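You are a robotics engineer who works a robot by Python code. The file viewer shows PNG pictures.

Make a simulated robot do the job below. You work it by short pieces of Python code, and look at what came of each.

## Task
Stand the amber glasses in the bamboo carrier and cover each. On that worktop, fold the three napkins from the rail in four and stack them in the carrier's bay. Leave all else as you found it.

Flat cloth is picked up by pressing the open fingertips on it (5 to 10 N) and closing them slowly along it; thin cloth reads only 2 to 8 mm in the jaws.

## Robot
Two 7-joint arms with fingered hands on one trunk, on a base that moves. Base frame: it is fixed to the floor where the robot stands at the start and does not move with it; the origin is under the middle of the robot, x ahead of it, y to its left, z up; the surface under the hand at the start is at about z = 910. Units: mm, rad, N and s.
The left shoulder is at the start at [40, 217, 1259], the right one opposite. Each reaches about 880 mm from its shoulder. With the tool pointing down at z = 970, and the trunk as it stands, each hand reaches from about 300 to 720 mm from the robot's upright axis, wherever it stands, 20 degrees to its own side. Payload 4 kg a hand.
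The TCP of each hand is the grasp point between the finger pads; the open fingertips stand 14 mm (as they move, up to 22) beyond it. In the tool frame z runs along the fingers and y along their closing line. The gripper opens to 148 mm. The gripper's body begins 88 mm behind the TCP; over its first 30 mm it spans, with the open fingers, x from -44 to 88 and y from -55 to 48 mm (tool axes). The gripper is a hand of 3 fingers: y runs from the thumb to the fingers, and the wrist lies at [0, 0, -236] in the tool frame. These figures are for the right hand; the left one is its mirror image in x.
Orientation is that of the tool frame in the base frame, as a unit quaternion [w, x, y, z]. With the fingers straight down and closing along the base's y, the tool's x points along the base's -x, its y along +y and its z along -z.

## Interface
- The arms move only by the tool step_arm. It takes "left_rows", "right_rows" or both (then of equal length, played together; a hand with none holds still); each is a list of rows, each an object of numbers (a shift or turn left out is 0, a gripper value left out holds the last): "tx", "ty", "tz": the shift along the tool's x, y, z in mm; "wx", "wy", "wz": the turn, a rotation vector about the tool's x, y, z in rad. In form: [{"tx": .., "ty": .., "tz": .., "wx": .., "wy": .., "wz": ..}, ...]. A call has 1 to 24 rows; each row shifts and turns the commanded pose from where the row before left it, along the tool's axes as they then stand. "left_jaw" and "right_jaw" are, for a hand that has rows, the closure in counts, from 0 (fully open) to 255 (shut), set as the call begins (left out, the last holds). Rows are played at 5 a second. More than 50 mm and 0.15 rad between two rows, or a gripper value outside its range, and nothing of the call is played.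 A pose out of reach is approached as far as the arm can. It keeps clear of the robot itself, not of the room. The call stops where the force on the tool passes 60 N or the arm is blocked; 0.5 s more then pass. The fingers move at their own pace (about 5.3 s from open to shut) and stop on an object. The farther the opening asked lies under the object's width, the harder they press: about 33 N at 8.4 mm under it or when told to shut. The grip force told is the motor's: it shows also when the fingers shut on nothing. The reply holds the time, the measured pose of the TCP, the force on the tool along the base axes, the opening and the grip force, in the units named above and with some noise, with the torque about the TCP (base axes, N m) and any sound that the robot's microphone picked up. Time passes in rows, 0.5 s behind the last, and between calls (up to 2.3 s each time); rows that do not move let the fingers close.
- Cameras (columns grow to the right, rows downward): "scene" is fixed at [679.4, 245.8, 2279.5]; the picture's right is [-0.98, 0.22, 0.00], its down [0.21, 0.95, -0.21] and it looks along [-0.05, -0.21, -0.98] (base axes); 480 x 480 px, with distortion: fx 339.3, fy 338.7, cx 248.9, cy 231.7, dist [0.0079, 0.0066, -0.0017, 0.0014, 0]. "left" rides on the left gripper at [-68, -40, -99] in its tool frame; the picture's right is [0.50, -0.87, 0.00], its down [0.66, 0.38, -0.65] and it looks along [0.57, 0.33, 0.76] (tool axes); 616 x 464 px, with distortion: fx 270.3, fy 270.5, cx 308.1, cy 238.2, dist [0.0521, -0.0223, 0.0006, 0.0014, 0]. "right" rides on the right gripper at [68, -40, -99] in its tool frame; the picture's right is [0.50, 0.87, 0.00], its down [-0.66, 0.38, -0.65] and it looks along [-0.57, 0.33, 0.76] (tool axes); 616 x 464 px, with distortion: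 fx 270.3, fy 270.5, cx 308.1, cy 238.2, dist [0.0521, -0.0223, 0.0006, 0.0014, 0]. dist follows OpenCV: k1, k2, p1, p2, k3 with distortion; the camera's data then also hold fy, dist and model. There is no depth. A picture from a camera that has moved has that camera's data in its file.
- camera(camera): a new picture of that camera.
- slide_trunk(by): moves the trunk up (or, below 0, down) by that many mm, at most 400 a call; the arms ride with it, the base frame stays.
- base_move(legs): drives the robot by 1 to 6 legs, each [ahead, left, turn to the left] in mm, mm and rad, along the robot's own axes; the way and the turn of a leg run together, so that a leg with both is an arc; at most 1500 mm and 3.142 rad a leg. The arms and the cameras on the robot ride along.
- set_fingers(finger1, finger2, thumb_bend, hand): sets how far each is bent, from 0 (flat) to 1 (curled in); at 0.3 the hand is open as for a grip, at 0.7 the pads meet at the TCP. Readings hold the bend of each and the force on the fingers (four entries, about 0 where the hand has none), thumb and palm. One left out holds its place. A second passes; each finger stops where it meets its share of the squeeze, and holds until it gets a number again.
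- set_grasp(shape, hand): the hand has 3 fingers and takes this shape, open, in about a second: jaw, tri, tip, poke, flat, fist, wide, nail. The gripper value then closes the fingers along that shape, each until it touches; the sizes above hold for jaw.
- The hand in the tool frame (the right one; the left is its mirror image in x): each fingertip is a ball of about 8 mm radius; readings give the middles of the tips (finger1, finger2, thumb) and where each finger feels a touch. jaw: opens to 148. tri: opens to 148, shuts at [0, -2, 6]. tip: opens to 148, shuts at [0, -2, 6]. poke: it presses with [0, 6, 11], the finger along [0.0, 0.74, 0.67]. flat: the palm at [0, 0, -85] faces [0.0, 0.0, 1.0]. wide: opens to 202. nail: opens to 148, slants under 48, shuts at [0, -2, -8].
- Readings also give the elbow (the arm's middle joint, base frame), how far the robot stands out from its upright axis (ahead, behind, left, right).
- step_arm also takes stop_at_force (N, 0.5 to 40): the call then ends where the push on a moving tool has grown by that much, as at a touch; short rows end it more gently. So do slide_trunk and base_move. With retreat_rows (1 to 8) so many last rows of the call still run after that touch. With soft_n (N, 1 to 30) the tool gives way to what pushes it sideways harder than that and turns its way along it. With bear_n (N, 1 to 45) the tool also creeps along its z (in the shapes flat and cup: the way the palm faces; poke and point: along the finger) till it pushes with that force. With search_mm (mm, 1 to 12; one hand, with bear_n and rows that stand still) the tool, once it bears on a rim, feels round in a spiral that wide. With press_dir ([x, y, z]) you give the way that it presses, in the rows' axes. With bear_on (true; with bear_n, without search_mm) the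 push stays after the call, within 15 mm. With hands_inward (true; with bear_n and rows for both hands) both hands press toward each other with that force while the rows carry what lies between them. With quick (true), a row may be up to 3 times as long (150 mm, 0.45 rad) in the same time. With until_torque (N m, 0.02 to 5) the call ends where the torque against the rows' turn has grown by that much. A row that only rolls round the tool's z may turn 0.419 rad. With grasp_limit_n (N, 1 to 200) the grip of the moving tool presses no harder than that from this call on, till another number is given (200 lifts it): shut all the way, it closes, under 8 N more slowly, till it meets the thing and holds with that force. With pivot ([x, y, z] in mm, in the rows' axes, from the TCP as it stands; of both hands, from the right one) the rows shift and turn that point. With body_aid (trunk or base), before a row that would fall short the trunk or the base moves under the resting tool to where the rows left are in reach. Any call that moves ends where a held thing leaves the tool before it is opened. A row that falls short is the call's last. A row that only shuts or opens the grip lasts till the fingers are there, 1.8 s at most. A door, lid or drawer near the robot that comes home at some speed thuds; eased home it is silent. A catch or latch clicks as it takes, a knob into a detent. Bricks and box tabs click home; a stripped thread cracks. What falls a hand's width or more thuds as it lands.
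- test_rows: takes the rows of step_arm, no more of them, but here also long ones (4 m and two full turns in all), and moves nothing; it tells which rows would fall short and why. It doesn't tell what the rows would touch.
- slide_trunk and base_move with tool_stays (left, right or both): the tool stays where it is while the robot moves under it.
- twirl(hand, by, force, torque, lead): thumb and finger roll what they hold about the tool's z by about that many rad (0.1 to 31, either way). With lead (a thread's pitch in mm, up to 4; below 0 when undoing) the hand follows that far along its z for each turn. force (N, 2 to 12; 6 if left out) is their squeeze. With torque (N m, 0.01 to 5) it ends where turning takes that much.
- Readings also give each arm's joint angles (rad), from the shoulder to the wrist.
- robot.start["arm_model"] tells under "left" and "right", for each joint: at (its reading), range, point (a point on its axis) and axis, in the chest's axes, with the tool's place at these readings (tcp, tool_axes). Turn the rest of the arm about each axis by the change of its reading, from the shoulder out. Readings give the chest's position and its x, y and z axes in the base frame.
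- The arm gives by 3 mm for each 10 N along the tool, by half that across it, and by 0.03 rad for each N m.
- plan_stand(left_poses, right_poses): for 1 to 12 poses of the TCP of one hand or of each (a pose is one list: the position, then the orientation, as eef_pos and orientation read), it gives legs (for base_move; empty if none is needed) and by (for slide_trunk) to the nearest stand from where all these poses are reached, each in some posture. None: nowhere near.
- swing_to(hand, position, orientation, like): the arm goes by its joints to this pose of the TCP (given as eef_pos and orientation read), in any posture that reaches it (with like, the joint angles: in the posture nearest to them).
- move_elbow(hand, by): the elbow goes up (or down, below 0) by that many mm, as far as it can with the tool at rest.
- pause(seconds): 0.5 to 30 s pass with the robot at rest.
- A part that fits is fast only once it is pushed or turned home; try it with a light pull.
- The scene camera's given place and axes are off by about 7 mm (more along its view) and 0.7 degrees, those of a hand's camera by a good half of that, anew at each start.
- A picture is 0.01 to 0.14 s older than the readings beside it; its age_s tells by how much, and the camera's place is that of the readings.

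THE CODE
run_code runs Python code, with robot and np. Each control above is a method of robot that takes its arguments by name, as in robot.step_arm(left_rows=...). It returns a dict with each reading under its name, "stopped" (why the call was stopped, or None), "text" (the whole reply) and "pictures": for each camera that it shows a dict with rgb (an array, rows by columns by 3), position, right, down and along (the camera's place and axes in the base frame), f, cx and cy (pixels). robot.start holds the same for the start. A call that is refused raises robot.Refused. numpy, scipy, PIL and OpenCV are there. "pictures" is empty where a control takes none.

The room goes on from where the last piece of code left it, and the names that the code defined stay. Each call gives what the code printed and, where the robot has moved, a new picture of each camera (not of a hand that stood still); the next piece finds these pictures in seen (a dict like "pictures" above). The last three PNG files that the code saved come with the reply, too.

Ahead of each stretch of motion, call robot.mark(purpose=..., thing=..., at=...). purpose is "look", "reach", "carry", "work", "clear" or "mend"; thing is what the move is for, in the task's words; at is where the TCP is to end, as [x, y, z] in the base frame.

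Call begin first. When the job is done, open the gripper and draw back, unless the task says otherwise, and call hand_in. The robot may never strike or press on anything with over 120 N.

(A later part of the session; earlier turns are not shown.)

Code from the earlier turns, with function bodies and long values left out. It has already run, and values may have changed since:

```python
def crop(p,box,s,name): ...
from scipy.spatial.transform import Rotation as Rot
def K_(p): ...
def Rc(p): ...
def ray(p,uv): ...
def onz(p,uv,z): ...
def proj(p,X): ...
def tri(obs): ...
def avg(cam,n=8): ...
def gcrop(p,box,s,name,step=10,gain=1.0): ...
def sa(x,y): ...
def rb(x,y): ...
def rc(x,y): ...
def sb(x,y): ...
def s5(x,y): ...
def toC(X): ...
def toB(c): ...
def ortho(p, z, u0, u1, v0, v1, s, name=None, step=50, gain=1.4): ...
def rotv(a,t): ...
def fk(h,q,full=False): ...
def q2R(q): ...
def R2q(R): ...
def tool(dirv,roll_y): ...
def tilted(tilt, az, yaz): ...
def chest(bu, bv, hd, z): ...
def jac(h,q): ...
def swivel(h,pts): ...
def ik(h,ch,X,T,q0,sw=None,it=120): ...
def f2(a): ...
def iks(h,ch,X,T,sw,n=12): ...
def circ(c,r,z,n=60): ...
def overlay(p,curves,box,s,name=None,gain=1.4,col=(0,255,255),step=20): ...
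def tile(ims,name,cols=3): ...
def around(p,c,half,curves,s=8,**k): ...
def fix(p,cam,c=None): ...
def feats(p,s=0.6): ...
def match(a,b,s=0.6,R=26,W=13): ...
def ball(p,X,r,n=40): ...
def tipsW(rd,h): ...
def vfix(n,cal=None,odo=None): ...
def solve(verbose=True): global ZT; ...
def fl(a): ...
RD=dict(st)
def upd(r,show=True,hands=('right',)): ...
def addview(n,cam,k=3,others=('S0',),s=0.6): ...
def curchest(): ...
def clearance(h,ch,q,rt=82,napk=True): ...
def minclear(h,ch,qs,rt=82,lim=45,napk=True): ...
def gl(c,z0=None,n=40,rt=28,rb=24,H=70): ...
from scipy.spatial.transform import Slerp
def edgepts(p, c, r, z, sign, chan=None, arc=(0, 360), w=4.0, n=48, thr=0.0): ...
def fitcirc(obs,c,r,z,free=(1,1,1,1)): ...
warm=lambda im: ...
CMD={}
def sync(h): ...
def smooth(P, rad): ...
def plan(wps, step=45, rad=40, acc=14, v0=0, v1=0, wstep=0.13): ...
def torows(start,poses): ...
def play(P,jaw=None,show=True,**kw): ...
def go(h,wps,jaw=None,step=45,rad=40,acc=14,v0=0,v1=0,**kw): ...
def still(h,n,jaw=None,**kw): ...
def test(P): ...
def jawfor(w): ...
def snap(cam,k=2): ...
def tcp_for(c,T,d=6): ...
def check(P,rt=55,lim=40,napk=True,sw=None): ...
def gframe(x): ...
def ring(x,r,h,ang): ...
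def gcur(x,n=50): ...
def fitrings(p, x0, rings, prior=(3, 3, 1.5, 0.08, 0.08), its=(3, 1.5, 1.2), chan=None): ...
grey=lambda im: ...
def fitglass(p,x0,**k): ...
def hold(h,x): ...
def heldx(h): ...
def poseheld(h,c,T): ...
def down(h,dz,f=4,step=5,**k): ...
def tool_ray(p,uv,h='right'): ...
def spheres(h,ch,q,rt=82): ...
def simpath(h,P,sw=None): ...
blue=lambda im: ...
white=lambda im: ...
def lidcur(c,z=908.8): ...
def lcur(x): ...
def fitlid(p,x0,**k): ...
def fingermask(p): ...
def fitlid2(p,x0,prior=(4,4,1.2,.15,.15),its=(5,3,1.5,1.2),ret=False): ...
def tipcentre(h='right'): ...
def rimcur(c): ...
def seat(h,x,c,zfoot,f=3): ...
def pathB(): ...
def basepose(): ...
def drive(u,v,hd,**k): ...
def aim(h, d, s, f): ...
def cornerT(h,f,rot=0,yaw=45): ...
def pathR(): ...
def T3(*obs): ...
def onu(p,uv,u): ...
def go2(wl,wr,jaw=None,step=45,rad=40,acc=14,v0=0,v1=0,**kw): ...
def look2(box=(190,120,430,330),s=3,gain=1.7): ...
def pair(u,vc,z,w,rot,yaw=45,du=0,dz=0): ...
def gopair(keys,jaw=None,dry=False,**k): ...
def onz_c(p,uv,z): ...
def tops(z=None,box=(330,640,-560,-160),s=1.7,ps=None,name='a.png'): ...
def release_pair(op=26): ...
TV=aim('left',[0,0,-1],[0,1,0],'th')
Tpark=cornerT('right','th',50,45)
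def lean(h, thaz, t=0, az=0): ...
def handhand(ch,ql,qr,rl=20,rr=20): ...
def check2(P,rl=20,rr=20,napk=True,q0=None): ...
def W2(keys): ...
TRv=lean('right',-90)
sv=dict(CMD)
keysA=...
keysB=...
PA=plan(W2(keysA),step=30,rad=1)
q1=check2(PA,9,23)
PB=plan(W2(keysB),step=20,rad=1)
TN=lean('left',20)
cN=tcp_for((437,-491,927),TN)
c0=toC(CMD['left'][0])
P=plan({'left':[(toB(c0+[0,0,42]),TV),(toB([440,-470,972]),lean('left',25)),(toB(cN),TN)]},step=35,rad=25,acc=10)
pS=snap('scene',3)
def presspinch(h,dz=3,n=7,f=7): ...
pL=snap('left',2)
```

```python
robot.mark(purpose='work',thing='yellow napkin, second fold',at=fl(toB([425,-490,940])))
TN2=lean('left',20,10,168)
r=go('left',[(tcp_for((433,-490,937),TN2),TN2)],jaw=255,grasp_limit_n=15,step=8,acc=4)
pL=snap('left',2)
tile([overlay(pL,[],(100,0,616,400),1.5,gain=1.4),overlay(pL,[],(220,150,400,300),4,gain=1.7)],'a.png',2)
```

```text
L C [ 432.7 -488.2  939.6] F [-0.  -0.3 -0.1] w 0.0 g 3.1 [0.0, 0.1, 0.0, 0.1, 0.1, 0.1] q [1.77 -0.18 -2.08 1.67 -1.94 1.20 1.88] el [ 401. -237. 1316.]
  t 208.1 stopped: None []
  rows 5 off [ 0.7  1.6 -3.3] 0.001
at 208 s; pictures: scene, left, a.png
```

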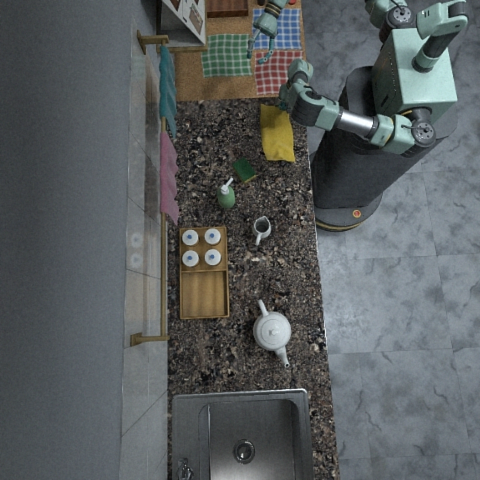

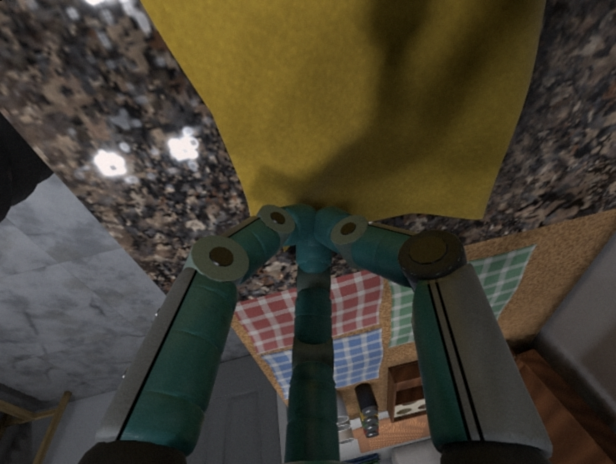

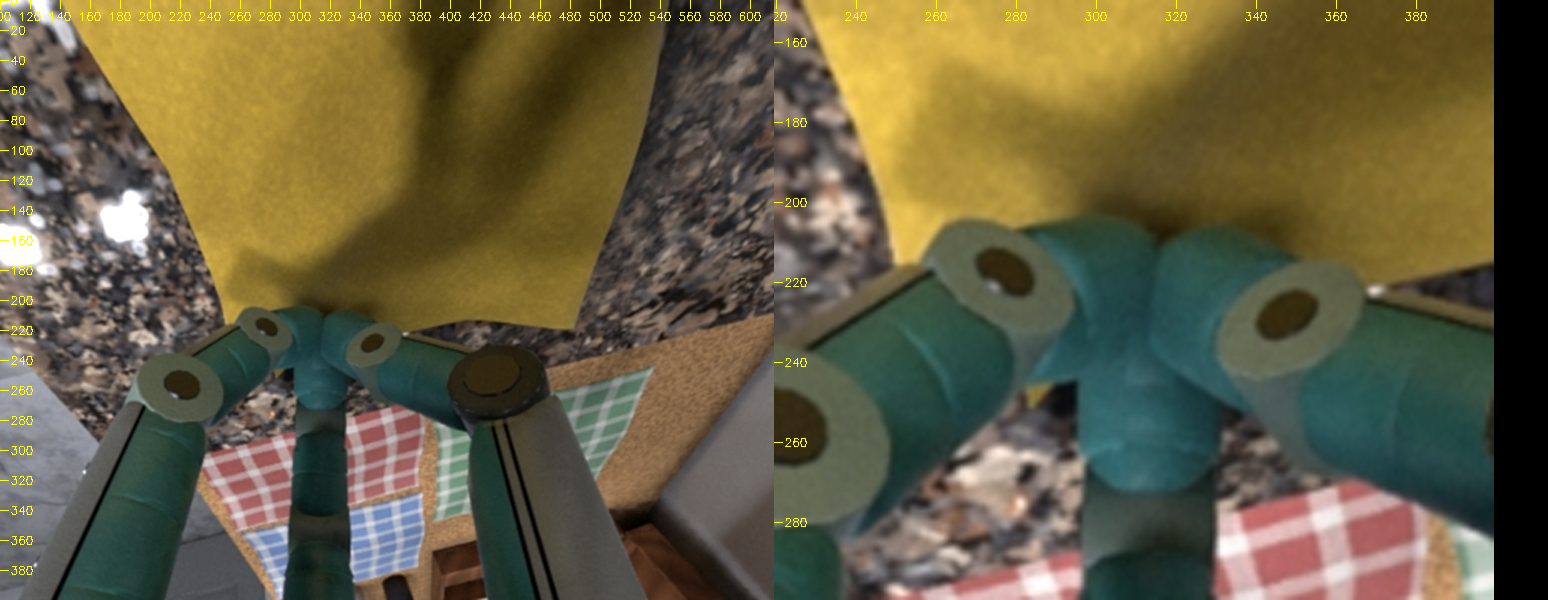

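```python
pS=snap('scene',4); tops(ps=(pL,pS),name='b.png')
TLd=lean('left',30); TRd=lean('right',-90)
sv=dict(CMD)
keysA=[((440,-430,965),lean('left',22,5,168),(520,-600,1080),lean('right',-90,35,-100)),((460,-280,965),TLd,(470,-490,975),lean('right',-90,8,-90)),((462,-272,927),TLd,(460,-468,927),TRd)]
PA=plan(W2(keysA),step=35,rad=25,acc=10); q1=check2(PA,22,28)
CMD['left']=PA['left'][-1];CMD['right']=PA['right'][-1]
keysB=[((385,-268,921),TLd,(362,-472,921),TRd),
((400,-330,985),TLd,(345,-520,975),lean('right',-95,25,-100)),
((421,-495,921),TLd,(320,-492,909),lean('right',-103,45,-103)),
((421,-458,985),lean('left',30,5,60),(321,-455,985),lean('right',-103,36,-115)),
((421,-370,1025),lean('left',30,14,70),(321,-370,1025),lean('right',-100,22,-135)),
((421,-247,940),lean('left',30,25,75),(321,-250,940),lean('right',-95,14,-150))]
PB=plan(W2(keysB),step=25,rad=1); q2=check2(PB,12,12,q0=q1); CMD.update(sv)
print(test({h:PA[h]+PB[h] for h in PA}))
```

```text
left ik 0.2 [1.79 0.34 -2.19 1.86 -1.83 1.16 1.64] max|q7| 1.86 min q6 1.16 {}
right ik 0.1 [1.63 0.47 -1.96 1.89 -2.04 1.43 2.58] max|q7| 2.58 min q6 0.81 {}
hands (86, 'wrist', 'wrist', 14)
left ik 0.2 [1.63 0.76 -1.99 1.99 -1.65 1.00 1.34] max|q7| 1.96 min q6 1.0 {}
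right ik 86.2 [1.24 -0.06 -1.60 2.10 -2.84 2.16 2.98] max|q7| 2.98 min q6 0.61 {}
hands (-2, 'fing', 'fing', 20)
right hand would fall short: row 18, 19, 20, 21, 22, 23, 24 (row 18: joint 4, 7 at its end (1 is at the shoulder); short by 50.0 mm and 0.122 rad; another posture of the arm reaches the last pose; with body_aid the robot looks for a place from which the rows are in reach)
left fingertips at the last pose, as now bent (base frame): [[371.0, -309.0, 935.0], [375.0, -319.0, 938.0], [382.0, -311.0, 936.0]]
right fingertips at the last pose, as now bent (base frame): [[253.0, -279.0, 936.0], [302.0, -293.0, 946.0], [267.0, -329.0, 935.0]]
at 208 s; pictures: scene, b.png
```

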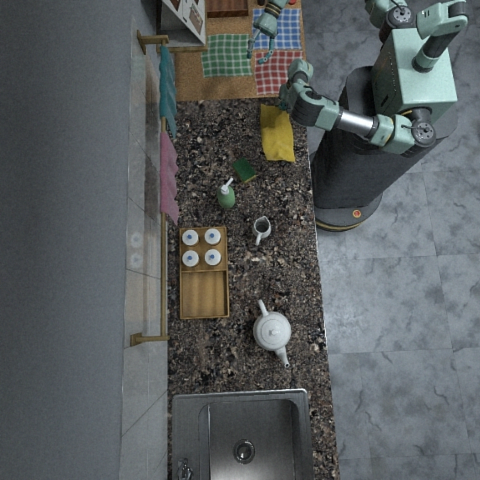

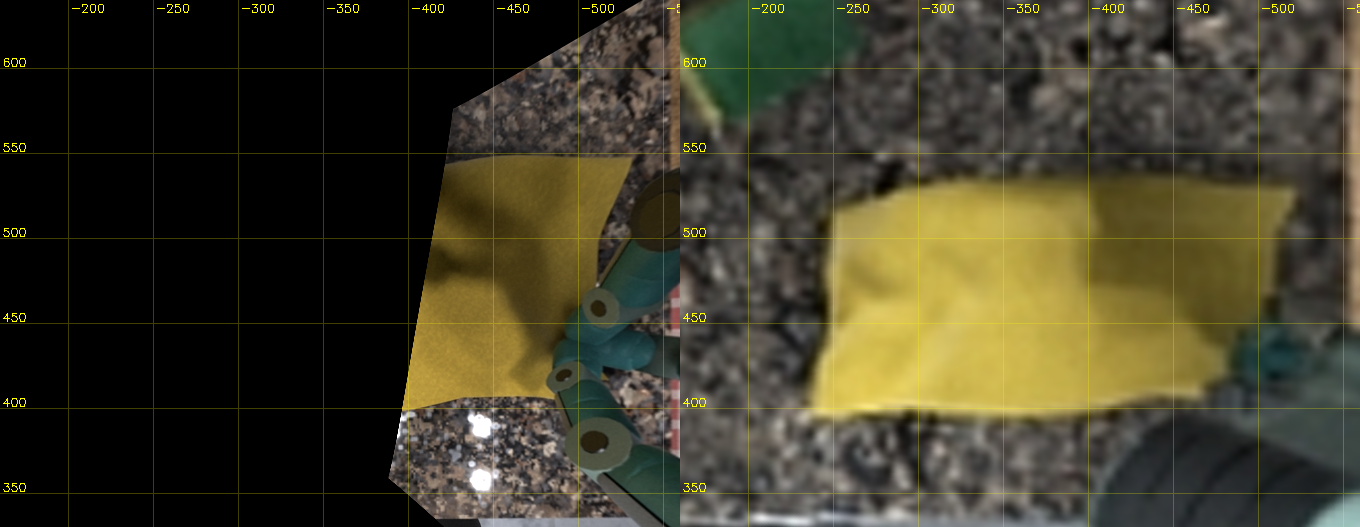

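```python
def simkeys(ch,keys,q0,rts,n=5,sw=None,verbose=True):
    q={h:np.array(q0[h]) for h in q0}; prev=None; out=[]
    for k,rt in zip(keys,rts):
        cur={'left':(np.array(k[0],float),k[1]),'right':(np.array(k[2],float),k[3])}; em={h:0 for h in q}; hh=(999,)
        for t in (np.linspace(0,1,n+1)[1:] if prev else [1]):
            for h in q:
                if prev: c=prev[h][0]*(1-t)+cur[h][0]*t; T=Slerp([0,1],Rot.from_matrix([prev[h][1],cur[h][1]]))(t).as_matrix()
                else: c,T=cur[h]
                q[h],e,p_,s=ik(h,ch,toB(tcp_for(c,T)),T,q[h],sw,60); em[h]=max(em[h],e)
            hh=min(hh,handhand(ch,q['left'],q['right'],*rt))
        prev=cur
        if verbose: print(' L',f2(q['left']),round(em['left']),' R',f2(q['right']),round(em['right']),hh)
    return q
q0={h:RD[h+'_joint angles'] for h in('left','right')}
for bu,bv in((-80,-380),):
  for th in (-103,17):
    print(bu,bv,th); d=th+103
    keys=[((385,-268,921),TLd,(362,-472,921),lean('right',-90+d)),
    ((421,-505,921),TLd,(330,-600,990),lean('right',th,40,-103)),
    ((430,-503,928),lean('left',30,22,40),(320,-502,909),lean('right',th,45,-103)),
    ((428,-465,985),lean('left',30,22,45),(321,-465,985),lean('right',-100+d,36,-112)),
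    ((426,-380,1025),lean('left',30,24,55),(321,-380,1025),lean('right',-90+d,22,-130)),
    ((424,-255,940),lean('left',30,28,65),(321,-255,940),lean('right',-85+d,12,-150))]
    qq=dict(q0); qq['right']=np.array([1.6,.5,-1.9,1.9,-2,1.4,2.5-np.radians(d)])
    simkeys(chest(bu,bv,0,1259),keys,qq,[(30,25),(23,34),(9,34),(9,9),(9,9),(9,9)])
```

```text
-80 -380 -103
 L [1.79 0.38 -2.24 1.82 -1.79 1.13 1.56] 0  R [1.60 0.44 -1.94 1.89 -2.07 1.44 2.61] 0 (95, 'fing', 'fing')
 L [1.64 -0.23 -2.10 1.10 -1.61 1.34 1.38] 0  R [1.40 1.27 -1.68 2.10 -1.55 0.91 2.19] 0 (50, 'fing', 'fing')
 L [1.51 -0.16 -1.96 0.79 -1.38 1.51 0.89] 0  R [1.19 1.04 -1.75 2.12 -1.89 0.57 2.63] 0 (44, 'fing', 'fing')
 L [1.64 0.01 -1.91 1.08 -1.37 1.47 1.00] 0  R [1.37 0.91 -1.65 2.34 -2.28 1.03 2.98] 0 (49, 'fing', 'fing')
 L [1.72 0.30 -1.88 1.36 -1.36 1.42 1.01] 0  R [1.57 0.44 -1.62 2.26 -2.38 1.57 2.98] 0 (37, 'fing', 'fing')
 L [1.56 0.61 -1.91 1.46 -1.38 1.27 0.80] 0  R [1.49 -0.04 -1.77 1.78 -2.37 1.61 2.89] 0 (27, 'fing', 'fing')
-80 -380 17
 L [1.79 0.38 -2.24 1.82 -1.79 1.13 1.56] 0  R [1.60 0.44 -1.94 1.89 -2.07 1.44 0.52] 0 (95, 'fing', 'fing')
 L [1.64 -0.23 -2.10 1.10 -1.61 1.34 1.38] 0  R [1.40 1.27 -1.68 2.10 -1.55 0.91 0.10] 0 (50, 'fing', 'fing')
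 L [1.51 -0.16 -1.96 0.79 -1.38 1.51 0.89] 0  R [1.19 1.04 -1.75 2.12 -1.89 0.57 0.53] 0 (44, 'fing', 'fing')
 L [1.64 0.01 -1.91 1.08 -1.37 1.47 1.00] 0  R [1.41 0.91 -1.70 2.34 -2.28 1.00 0.91] 0 (49, 'fing', 'fing')
 L [1.72 0.30 -1.88 1.36 -1.36 1.42 1.01] 0  R [1.68 0.43 -1.74 2.26 -2.31 1.42 0.98] 0 (37, 'fing', 'fing')
 L [1.56 0.61 -1.91 1.46 -1.38 1.27 0.80] 0  R [1.58 -0.06 -1.85 1.78 -2.27 1.48 0.88] 0 (27, 'fing', 'fing')
at 208 s; pictures: none, as the robot has not moved
```

```python
robot.mark(purpose='reach',thing='yellow napkin, to slide its hem over the edge',at=fl(toB([466,-275,927])))
r=drive(-80,-378,0)
TRd=lean('right',30)
cl=toC(CMD['left'][0]); cr=toC(CMD['right'][0])
keysA=[((cl[0]+20,-450,972),lean('left',22,5,168),(475,-590,1075),lean('right',-50,35,-110)),((455,-285,965),TLd,(468,-490,972),lean('right',25,6,-90)),((466,-275,929),TLd,(468,-470,929),TRd)]
PA=plan(W2(keysA),step=38,rad=25,acc=10); check2(PA,22,28)
r=play(PA,jaw={'left':jawfor(24),'right':jawfor(30)})
print(toC(tipsW(RD,'left')),toC(tipsW(RD,'right')))
pL=snap('left',1);pR=snap('right',1);pS=snap('scene',2); tops()
```

```text
L C [ 346.2 -502.4  938.5] F [0.2 0.  0.3] w 0.0 g 2.9 [0.1, 0.0, 0.1, 0.1, 0.1, 0.0] q [1.77 -0.18 -2.08 1.67 -1.94 1.20 1.88] el [ 314. -251. 1316.]
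R C [ 474.5 -602.8 1128.5] F [ 0.6 -0.8 -0.1] w 43.4 g 0.2 [0.1, 0.0, 0.0, 0.1, 0.0, 0.0] q [1.50 1.19 -1.48 1.87 -1.36 0.79 1.55] el [ 126. -918. 1251.]
  t 210.1 stopped: None []
base [ -77.9 -372.6    0. ]
left ik 0.2 [1.74 0.30 -2.17 1.48 -1.67 1.24 1.25] max|q7| 1.86 min q6 1.2 {}
right ik 0.1 [1.64 0.33 -1.98 1.46 -1.86 1.41 0.16] max|q7| 1.51 min q6 0.81 {}
hands (85, 'fing', 'fing', 12)
L C [ 463.7 -274.8  936.5] F [ 0.4 -0.9 -0.1] w 25.2 g 0.0 [0.0, 0.0, 0.0, 0.0, 0.1, 0.0] q [1.74 0.31 -2.15 1.51 -1.70 1.25 1.27] el [ 317.  -69. 1304.]
R C [ 466.2 -469.6  936.2] F [-0.5 -0.9 -0.3] w 29.7 g 0.1 [0.0, 0.1, 0.0, 0.0, 0.1, 0.0] q [1.64 0.35 -1.97 1.48 -1.88 1.42 0.17] el [ 315. -689. 1272.]
  t 214.6 stopped: None []
  rows 20 off [-2.3  0.2  1.5] 0.004
  rows 20 off [-1.8  0.4  1.2] 0.003
[[ 446.3 -265.1  930.8]
 [ 463.7 -294.8  929.8]
 [ 481.1 -265.   930.5]] [[ 465.9 -492.7  930.4]
 [ 446.  -457.9  929.7]
 [ 486.2 -458.4  930.7]]
at 215 s; pictures: scene, right, left, a.png
```

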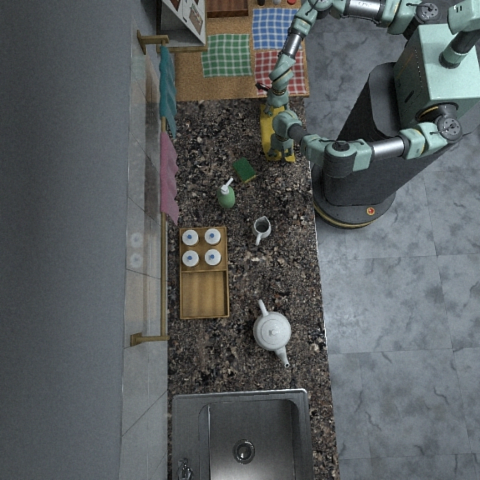

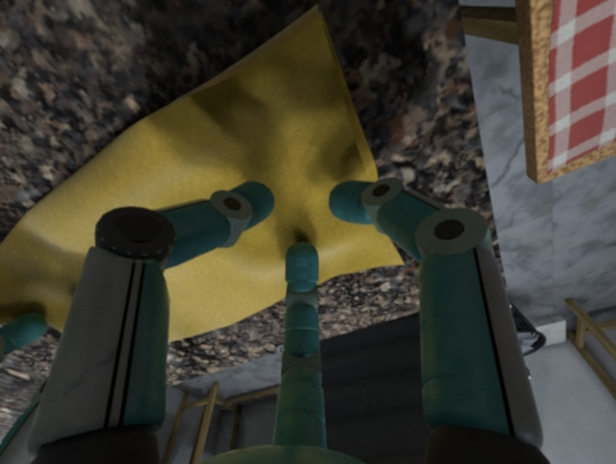

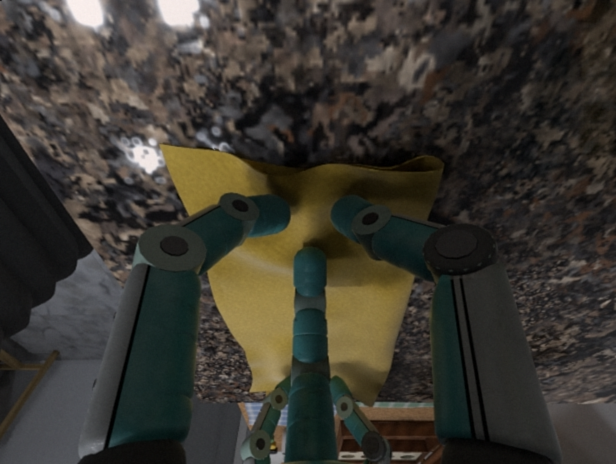

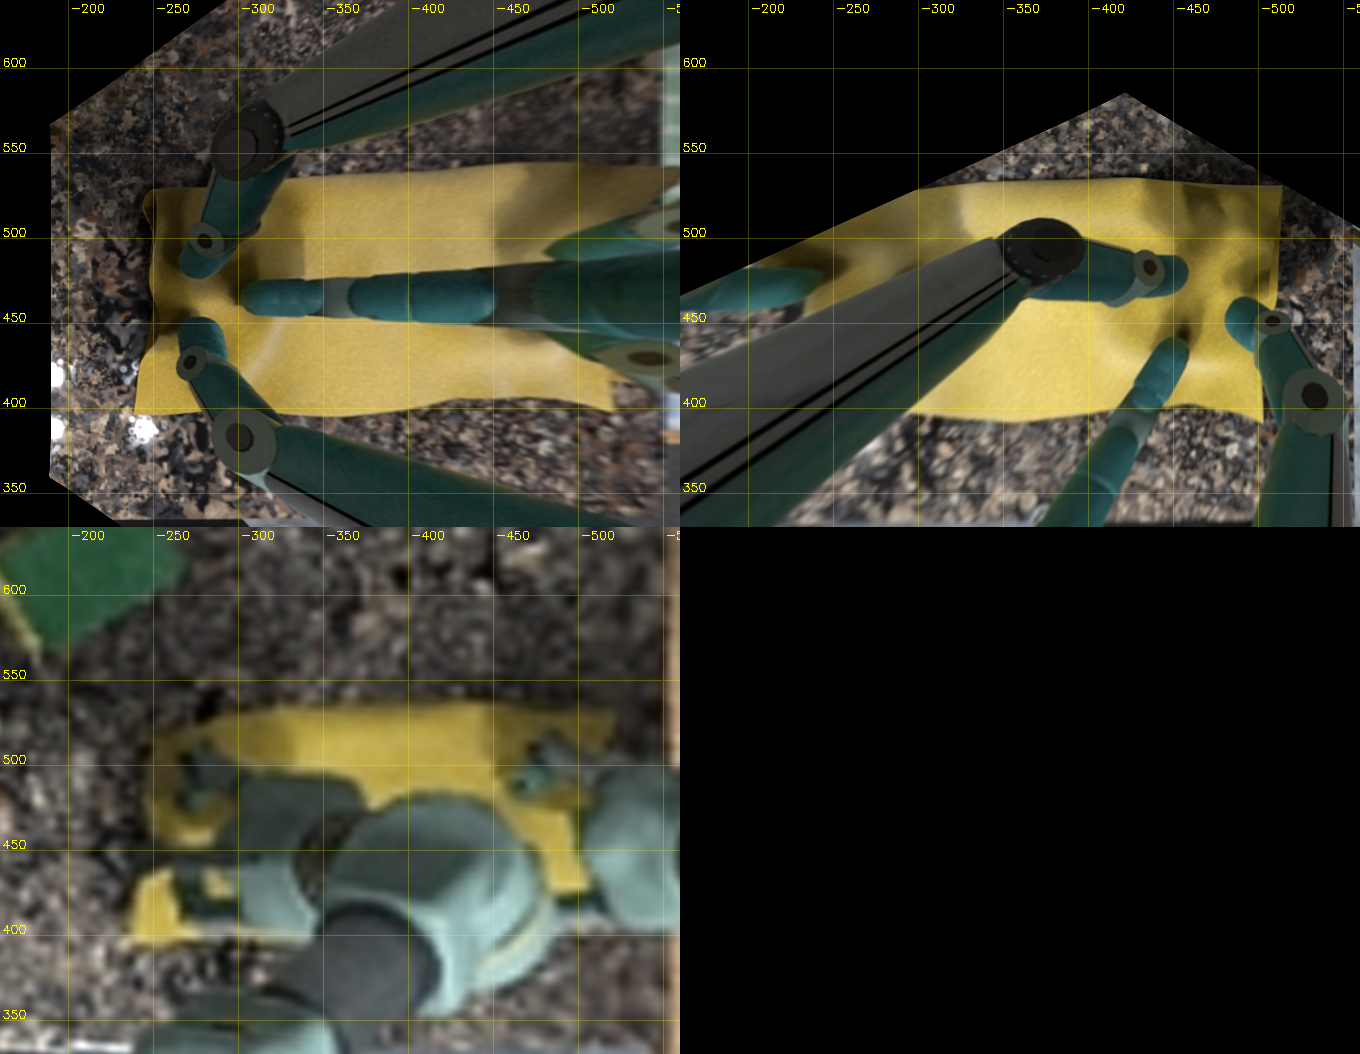

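```python
sync('left');sync('right')
robot.mark(purpose='work',thing='yellow napkin, slide its hem over the edge',at=fl(toB([376,-272,926])))
r=play({h:[(CMD[h][0]-[0,0,z],CMD[h][1]) for z in (3,6,8,8,8)] for h in('left','right')},bear_n=5); sync('left');sync('right')
XL,TLc=CMD['left'];XR,TRc=CMD['right']; s=(1-np.cos(np.linspace(0,np.pi,11)[1:]))/2
r=play({'left':[(XL+toB([-85*t,3*t,0]),TLc) for t in s],'right':[(XR+toB([-95*t,0,0]),TRc) for t in s]},jaw={'left':jawfor(38)},bear_n=5); sync('left');sync('right')
pL=snap('left',1);pR=snap('right',1);pS=snap('scene',3); tops(box=(250,520,-560,-160))
```

```text
L C [ 464.3 -274.8  926. ] F [0.1 1.3 8.3] w 23.4 g 0.0 [0.0, 0.0, 0.0, 0.1, 0.0, 0.0] q [1.72 0.31 -2.15 1.49 -1.71 1.23 1.27] el [ 318.  -71. 1296.]
R C [ 466.2 -468.7  924.9] F [-1.5 -1.4  7.1] w 30.4 g 0.1 [0.1, 0.0, 0.0, 0.0, 0.0, 0.0] q [1.61 0.34 -1.97 1.46 -1.89 1.41 0.17] el [ 316. -686. 1263.]
  t 216.2 stopped: None []
  rows 5 off [ 0.5 -0.  -2.5] 0.005
  rows 5 off [ 0.   0.9 -3.3] 0.0
L C [ 379.9 -272.3  926. ] F [ 2.  -0.6  7.4] w 39.2 g 0.0 [0.1, 0.1, 0.1, 0.1, 0.0, 0.0] q [1.76 0.39 -2.17 1.87 -1.89 1.19 1.63] el [ 308.  -42. 1310.]
R C [ 372.6 -468.7  925.6] F [0.8 0.5 3.5] w 31.1 g 0.0 [0.0, 0.0, 0.0, 0.0, 0.0, 0.0] q [1.64 0.44 -1.98 1.89 -2.05 1.40 0.53] el [ 304. -720. 1269.]
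  t 218.9 stopped: None []
  rows 10 off [ 0.6 -0.6  0. ] 0.006
  rows 10 off [1.4 0.  0.7] 0.003
at 219 s; pictures: scene, right, left, a.png
```

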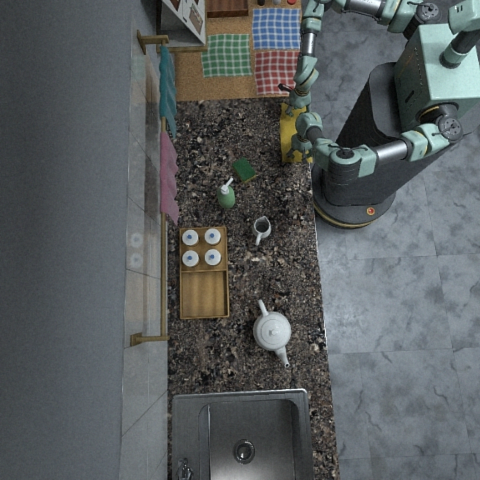

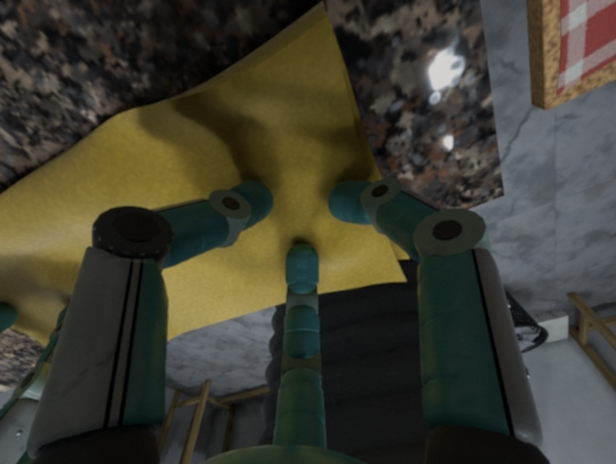

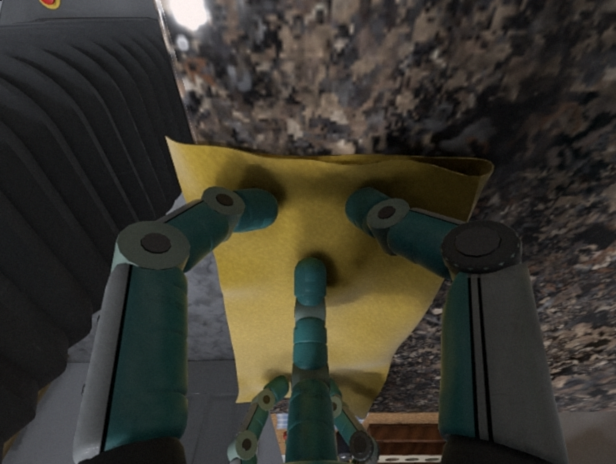

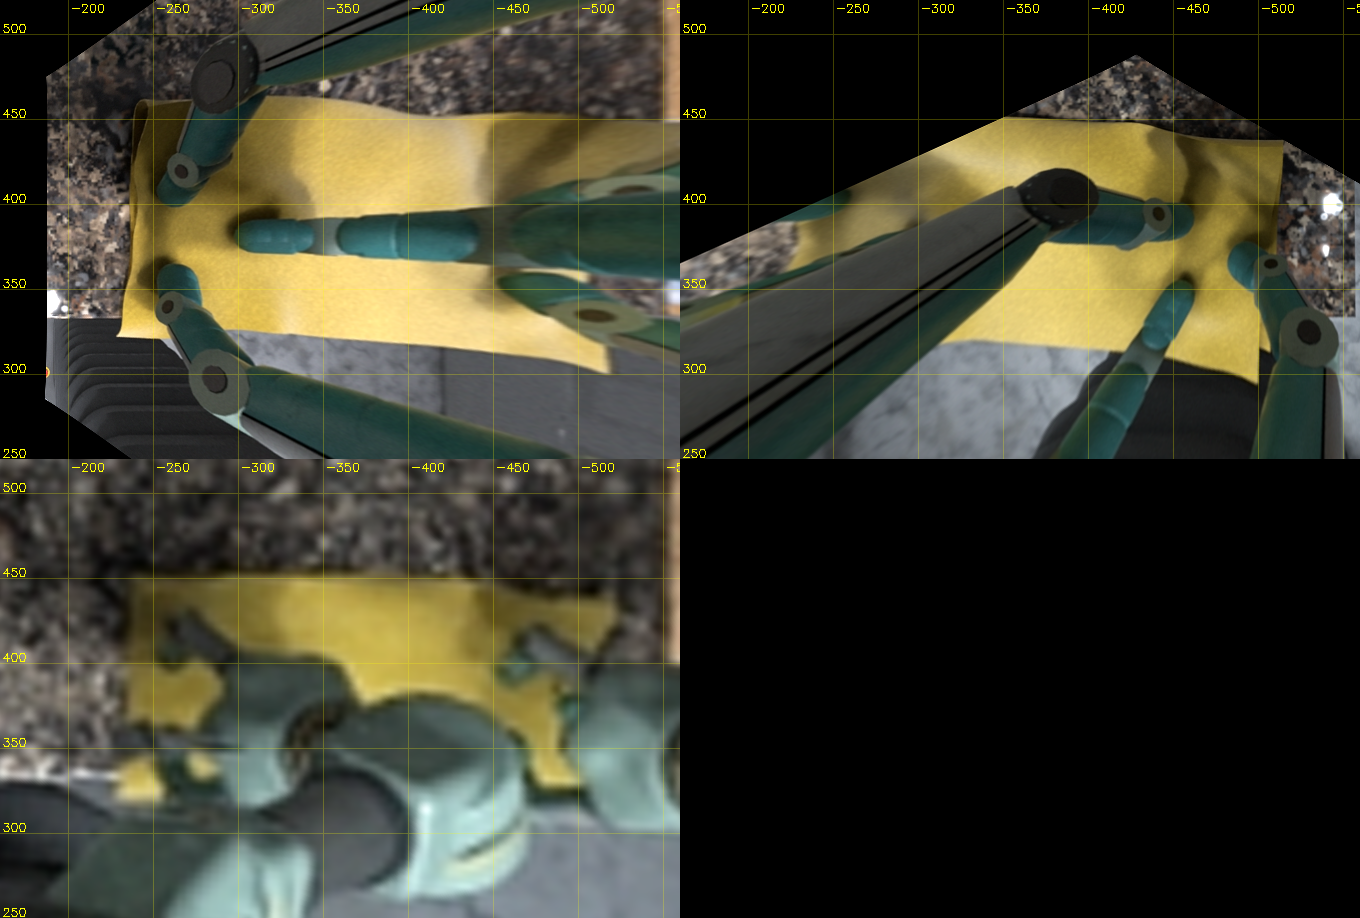

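```python
XL,TLc=CMD['left']
r=play({'left':[(XL+toB([-t,0,0]),TLc) for t in (3,7,11,13.5)]},bear_n=7); sync('left')
pL=snap('left',2);pR=snap('right',2);pS=snap('scene',3); tops(box=(250,520,-560,-160))
tile([overlay(pL,[],(210,350,420,440),3.4,gain=1.5,step=10),overlay(pR,[],(290,0,440,300),3,gain=1.8,step=10)],'b.png',2)
```

```text
L C [ 366.5 -272.6  926.4] F [ 2.2 -0.5  6.4] w 37.8 g 0.1 [0.0, 0.0, 0.1, 0.1, 0.0, 0.0] q [1.77 0.40 -2.17 1.92 -1.91 1.19 1.68] el [ 307.  -40. 1310.]
  t 220.3 stopped: None []
  rows 4 off [ 0.2 -0.3  0.4] 0.004
at 220 s; pictures: scene, left, a.png, b.png
```

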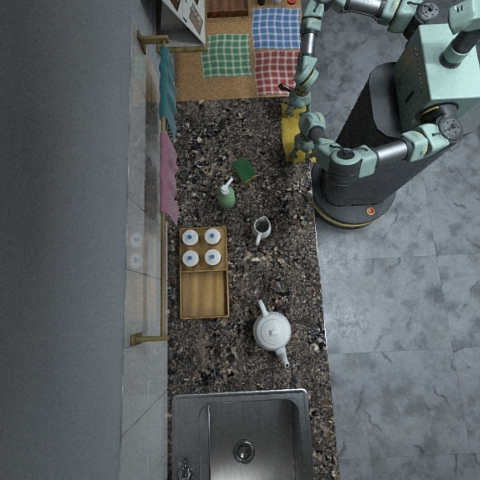

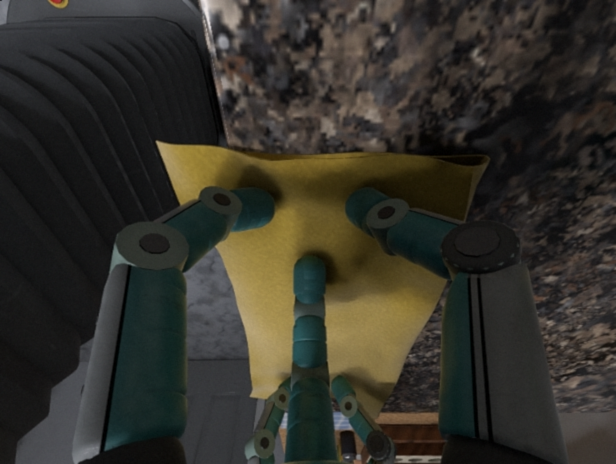

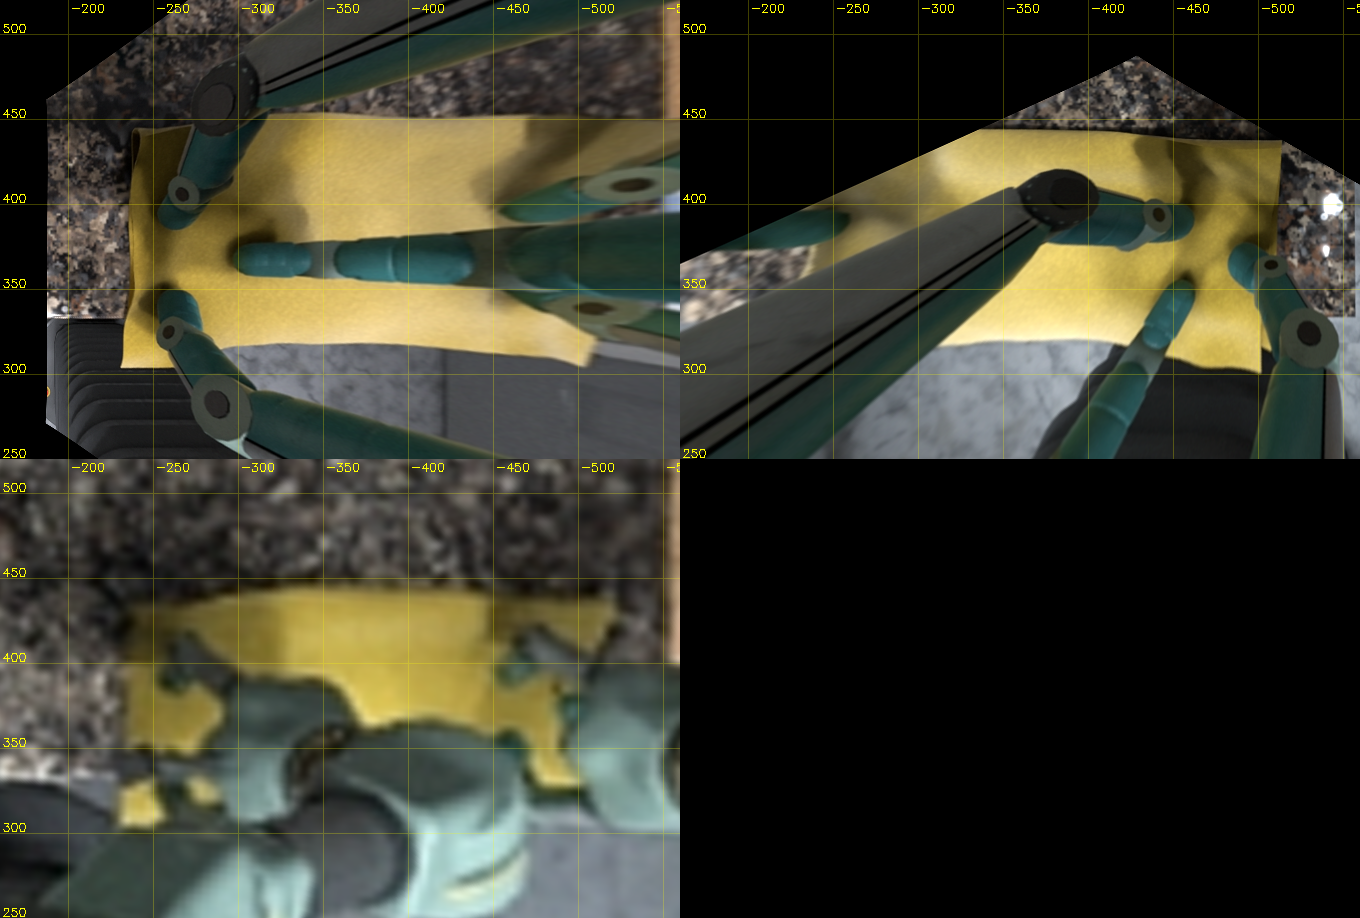

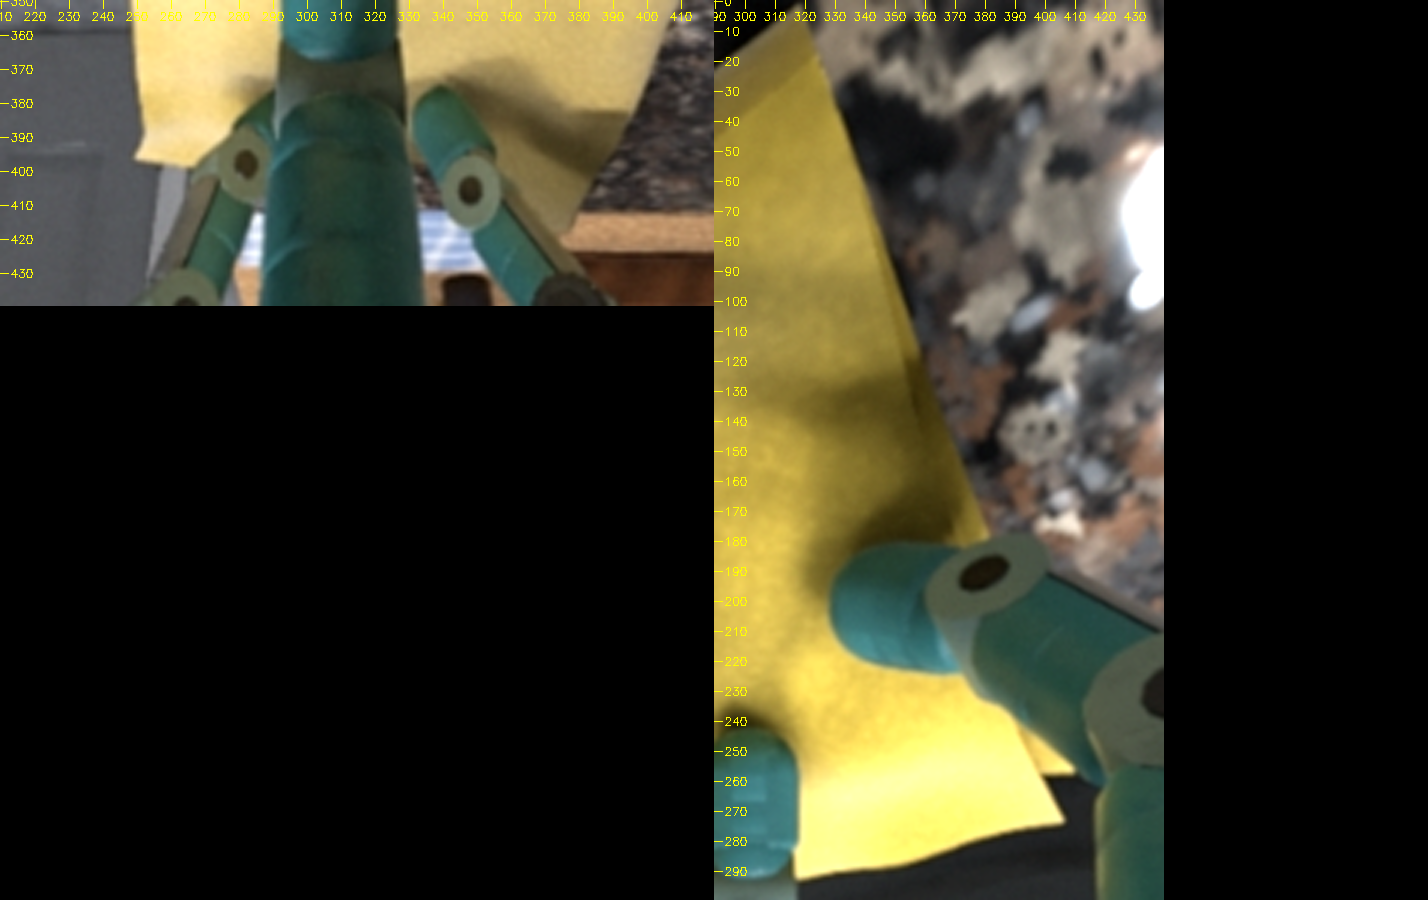

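```python
T3((pR,(406.5,273.5)),(pL,(249,396)))
XR,TRc=CMD['right']
r=play({'right':[(XR+toB([-t,0,0]),TRc) for t in (2,4.5,6.5)]},bear_n=6); sync('right')
TRn=lean('right',17,45,-103)
cl=toC(CMD['left'][0]); cr=toC(CMD['right'][0])
keys=[((cl[0],cl[1],962),TLd,(cr[0],cr[1],962),TRd),((400,-420,975),TLd,(335,-590,975),lean('right',20,35,-103)),((413,-505,950),TLd,(310,-610,945),TRn)]
P=plan(W2(keys),step=35,rad=25,acc=10); check2(P,26,34)
robot.mark(purpose='reach',thing='yellow napkin, right end of the crease',at=fl(toB([413,-505,927])))
r=play(P,jaw={'left':jawfor(34),'right':jawfor(52)})
pL=snap('left',2);pR=snap('right',2);pS=snap('scene',3); tops(box=(250,520,-600,-200))
tile([overlay(pL,[],(130,50,520,380),1.9,gain=1.5),overlay(pR,[],(100,20,490,350),1.9,gain=1.5)],'b.png',2)
```

```text
[ 303.6 -502.   911.8] [1.1 1.1]
R C [ 366.2 -468.9  925.2] F [ 0.9 -0.3  5.2] w 31.1 g 0.1 [0.0, 0.0, 0.0, 0.0, 0.0, 0.1] q [1.63 0.44 -1.98 1.91 -2.06 1.41 0.55] el [ 305. -721. 1269.]
  t 221.7 stopped: None []
  rows 3 off [ 0.  -0.2 -0.4] 0.0
left ik 0.1 [1.69 -0.22 -2.03 1.17 -1.65 1.40 1.42] max|q7| 1.66 min q6 1.2 {}
right ik 0.1 [1.30 1.34 -1.76 2.07 -1.35 0.72 -0.15] max|q7| 0.53 min q6 0.72 {}
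hands (67, 'fing', 'fing', 12)
L C [ 367.7 -280.3  960.5] F [ 0.5 -0.  -0.3] w 34.3 g 0.0 [0.1, 0.0, 0.0, 0.1, 0.0, 0.0] q [1.83 0.39 -2.13 1.93 -1.83 1.25 1.62] el [ 304.  -41. 1332.]
R C [ 362.8 -477.2  960.7] F [-0.1  0.4 -0.6] w 53.5 g 0.0 [0.0, 0.1, 0.0, 0.0, 0.1, 0.1] q [1.70 0.48 -1.96 1.96 -2.00 1.45 0.52] el [ 298. -734. 1293.]
  t 223.0 stopped: stopped in row 4 (left hand): the held thing left the tool; the commanded pose is now the measured one []
  rows 13 off [-45.3 224.7   4.5] 0.007
  rows 13 off [ 53.7 136.9  11.5] 0.812
clock: 223.0
left_eef_pos: [314.0, -339.3, 960.5]
left_orientation: [0.002, 0.82, -0.573, -0.003]
left_force: [0.5, -0.1, -0.3]
left_moment: [0.02, 0.09, -0.01]
left_gripper_width: 34.3
left_finger_force: 0.0
left_shape: jaw
left_bend: [0.61, 0.61, 0.61]
left_finger forces: [0.1, 0.0, 0.0, 0.1, 0.0, 0.0]
left_fingertips: [[-22.1, 12.5, 5.1], [20.5, 12.0, 5.6], [-0.6, -25.2, 6.6]]
left_joint angles
at 223 s; pictures: scene, right, left, a.png, b.png
```

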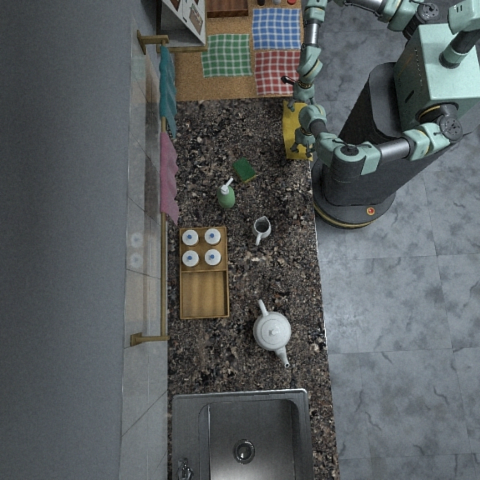

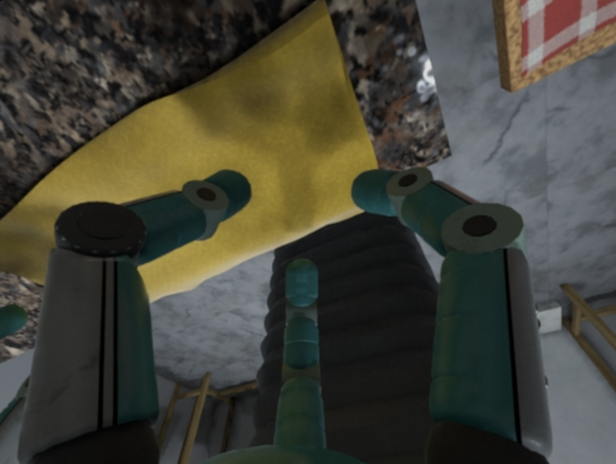

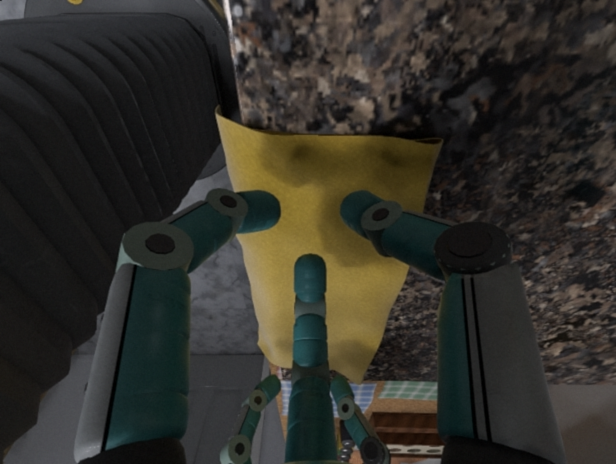

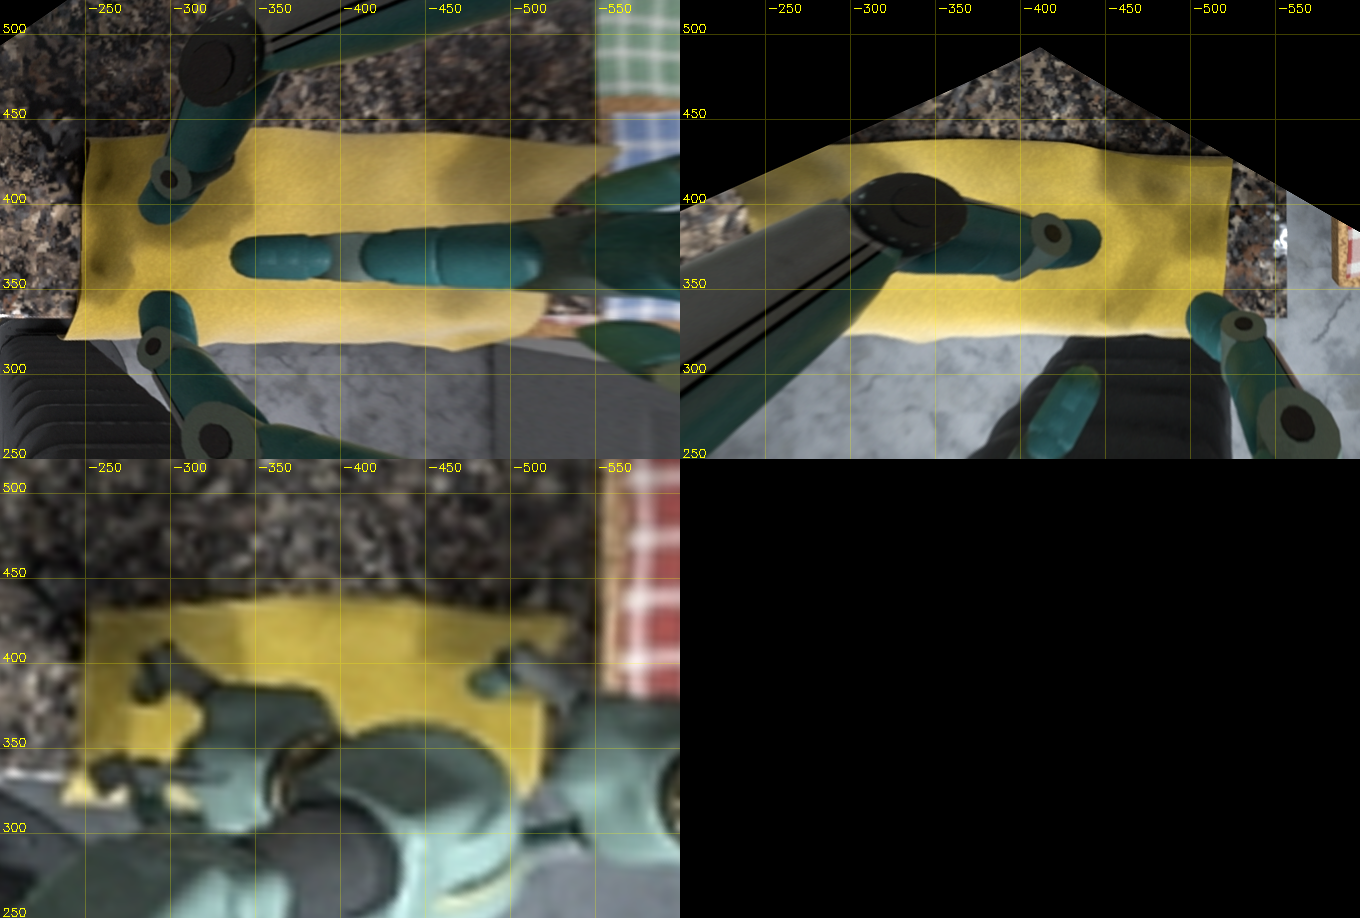

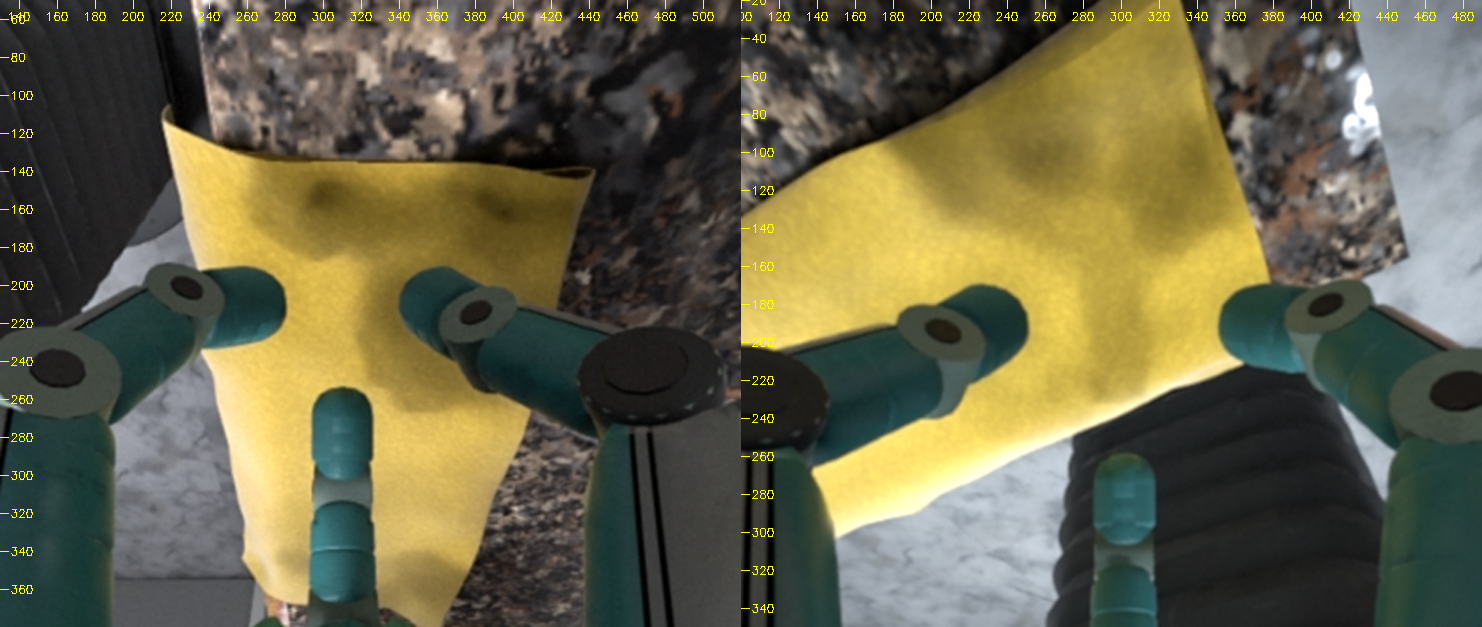

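```python
import inspect
pL=snap('left',3); pR=snap('right',3); pS=snap('scene',3)
from PIL import Image
tile([overlay(pL,[],(0,0,616,464),1.5,gain=1.3),overlay(pR,[],(0,0,616,464),1.5,gain=1.3)],'b.png',2)
tops(box=(280,520,-580,-200),s=2.2)
print(basepose(), toC(RD['left_eef_pos']), toC(RD['right_eef_pos']))
```

```text
(np.float64(-78.08909221899596), np.float64(-372.67517180034025), np.float64(0.045125923749842485)) [ 367.7 -280.3  960.5] [ 362.8 -477.2  960.7]
at 223 s; pictures: b.png, a.png
```

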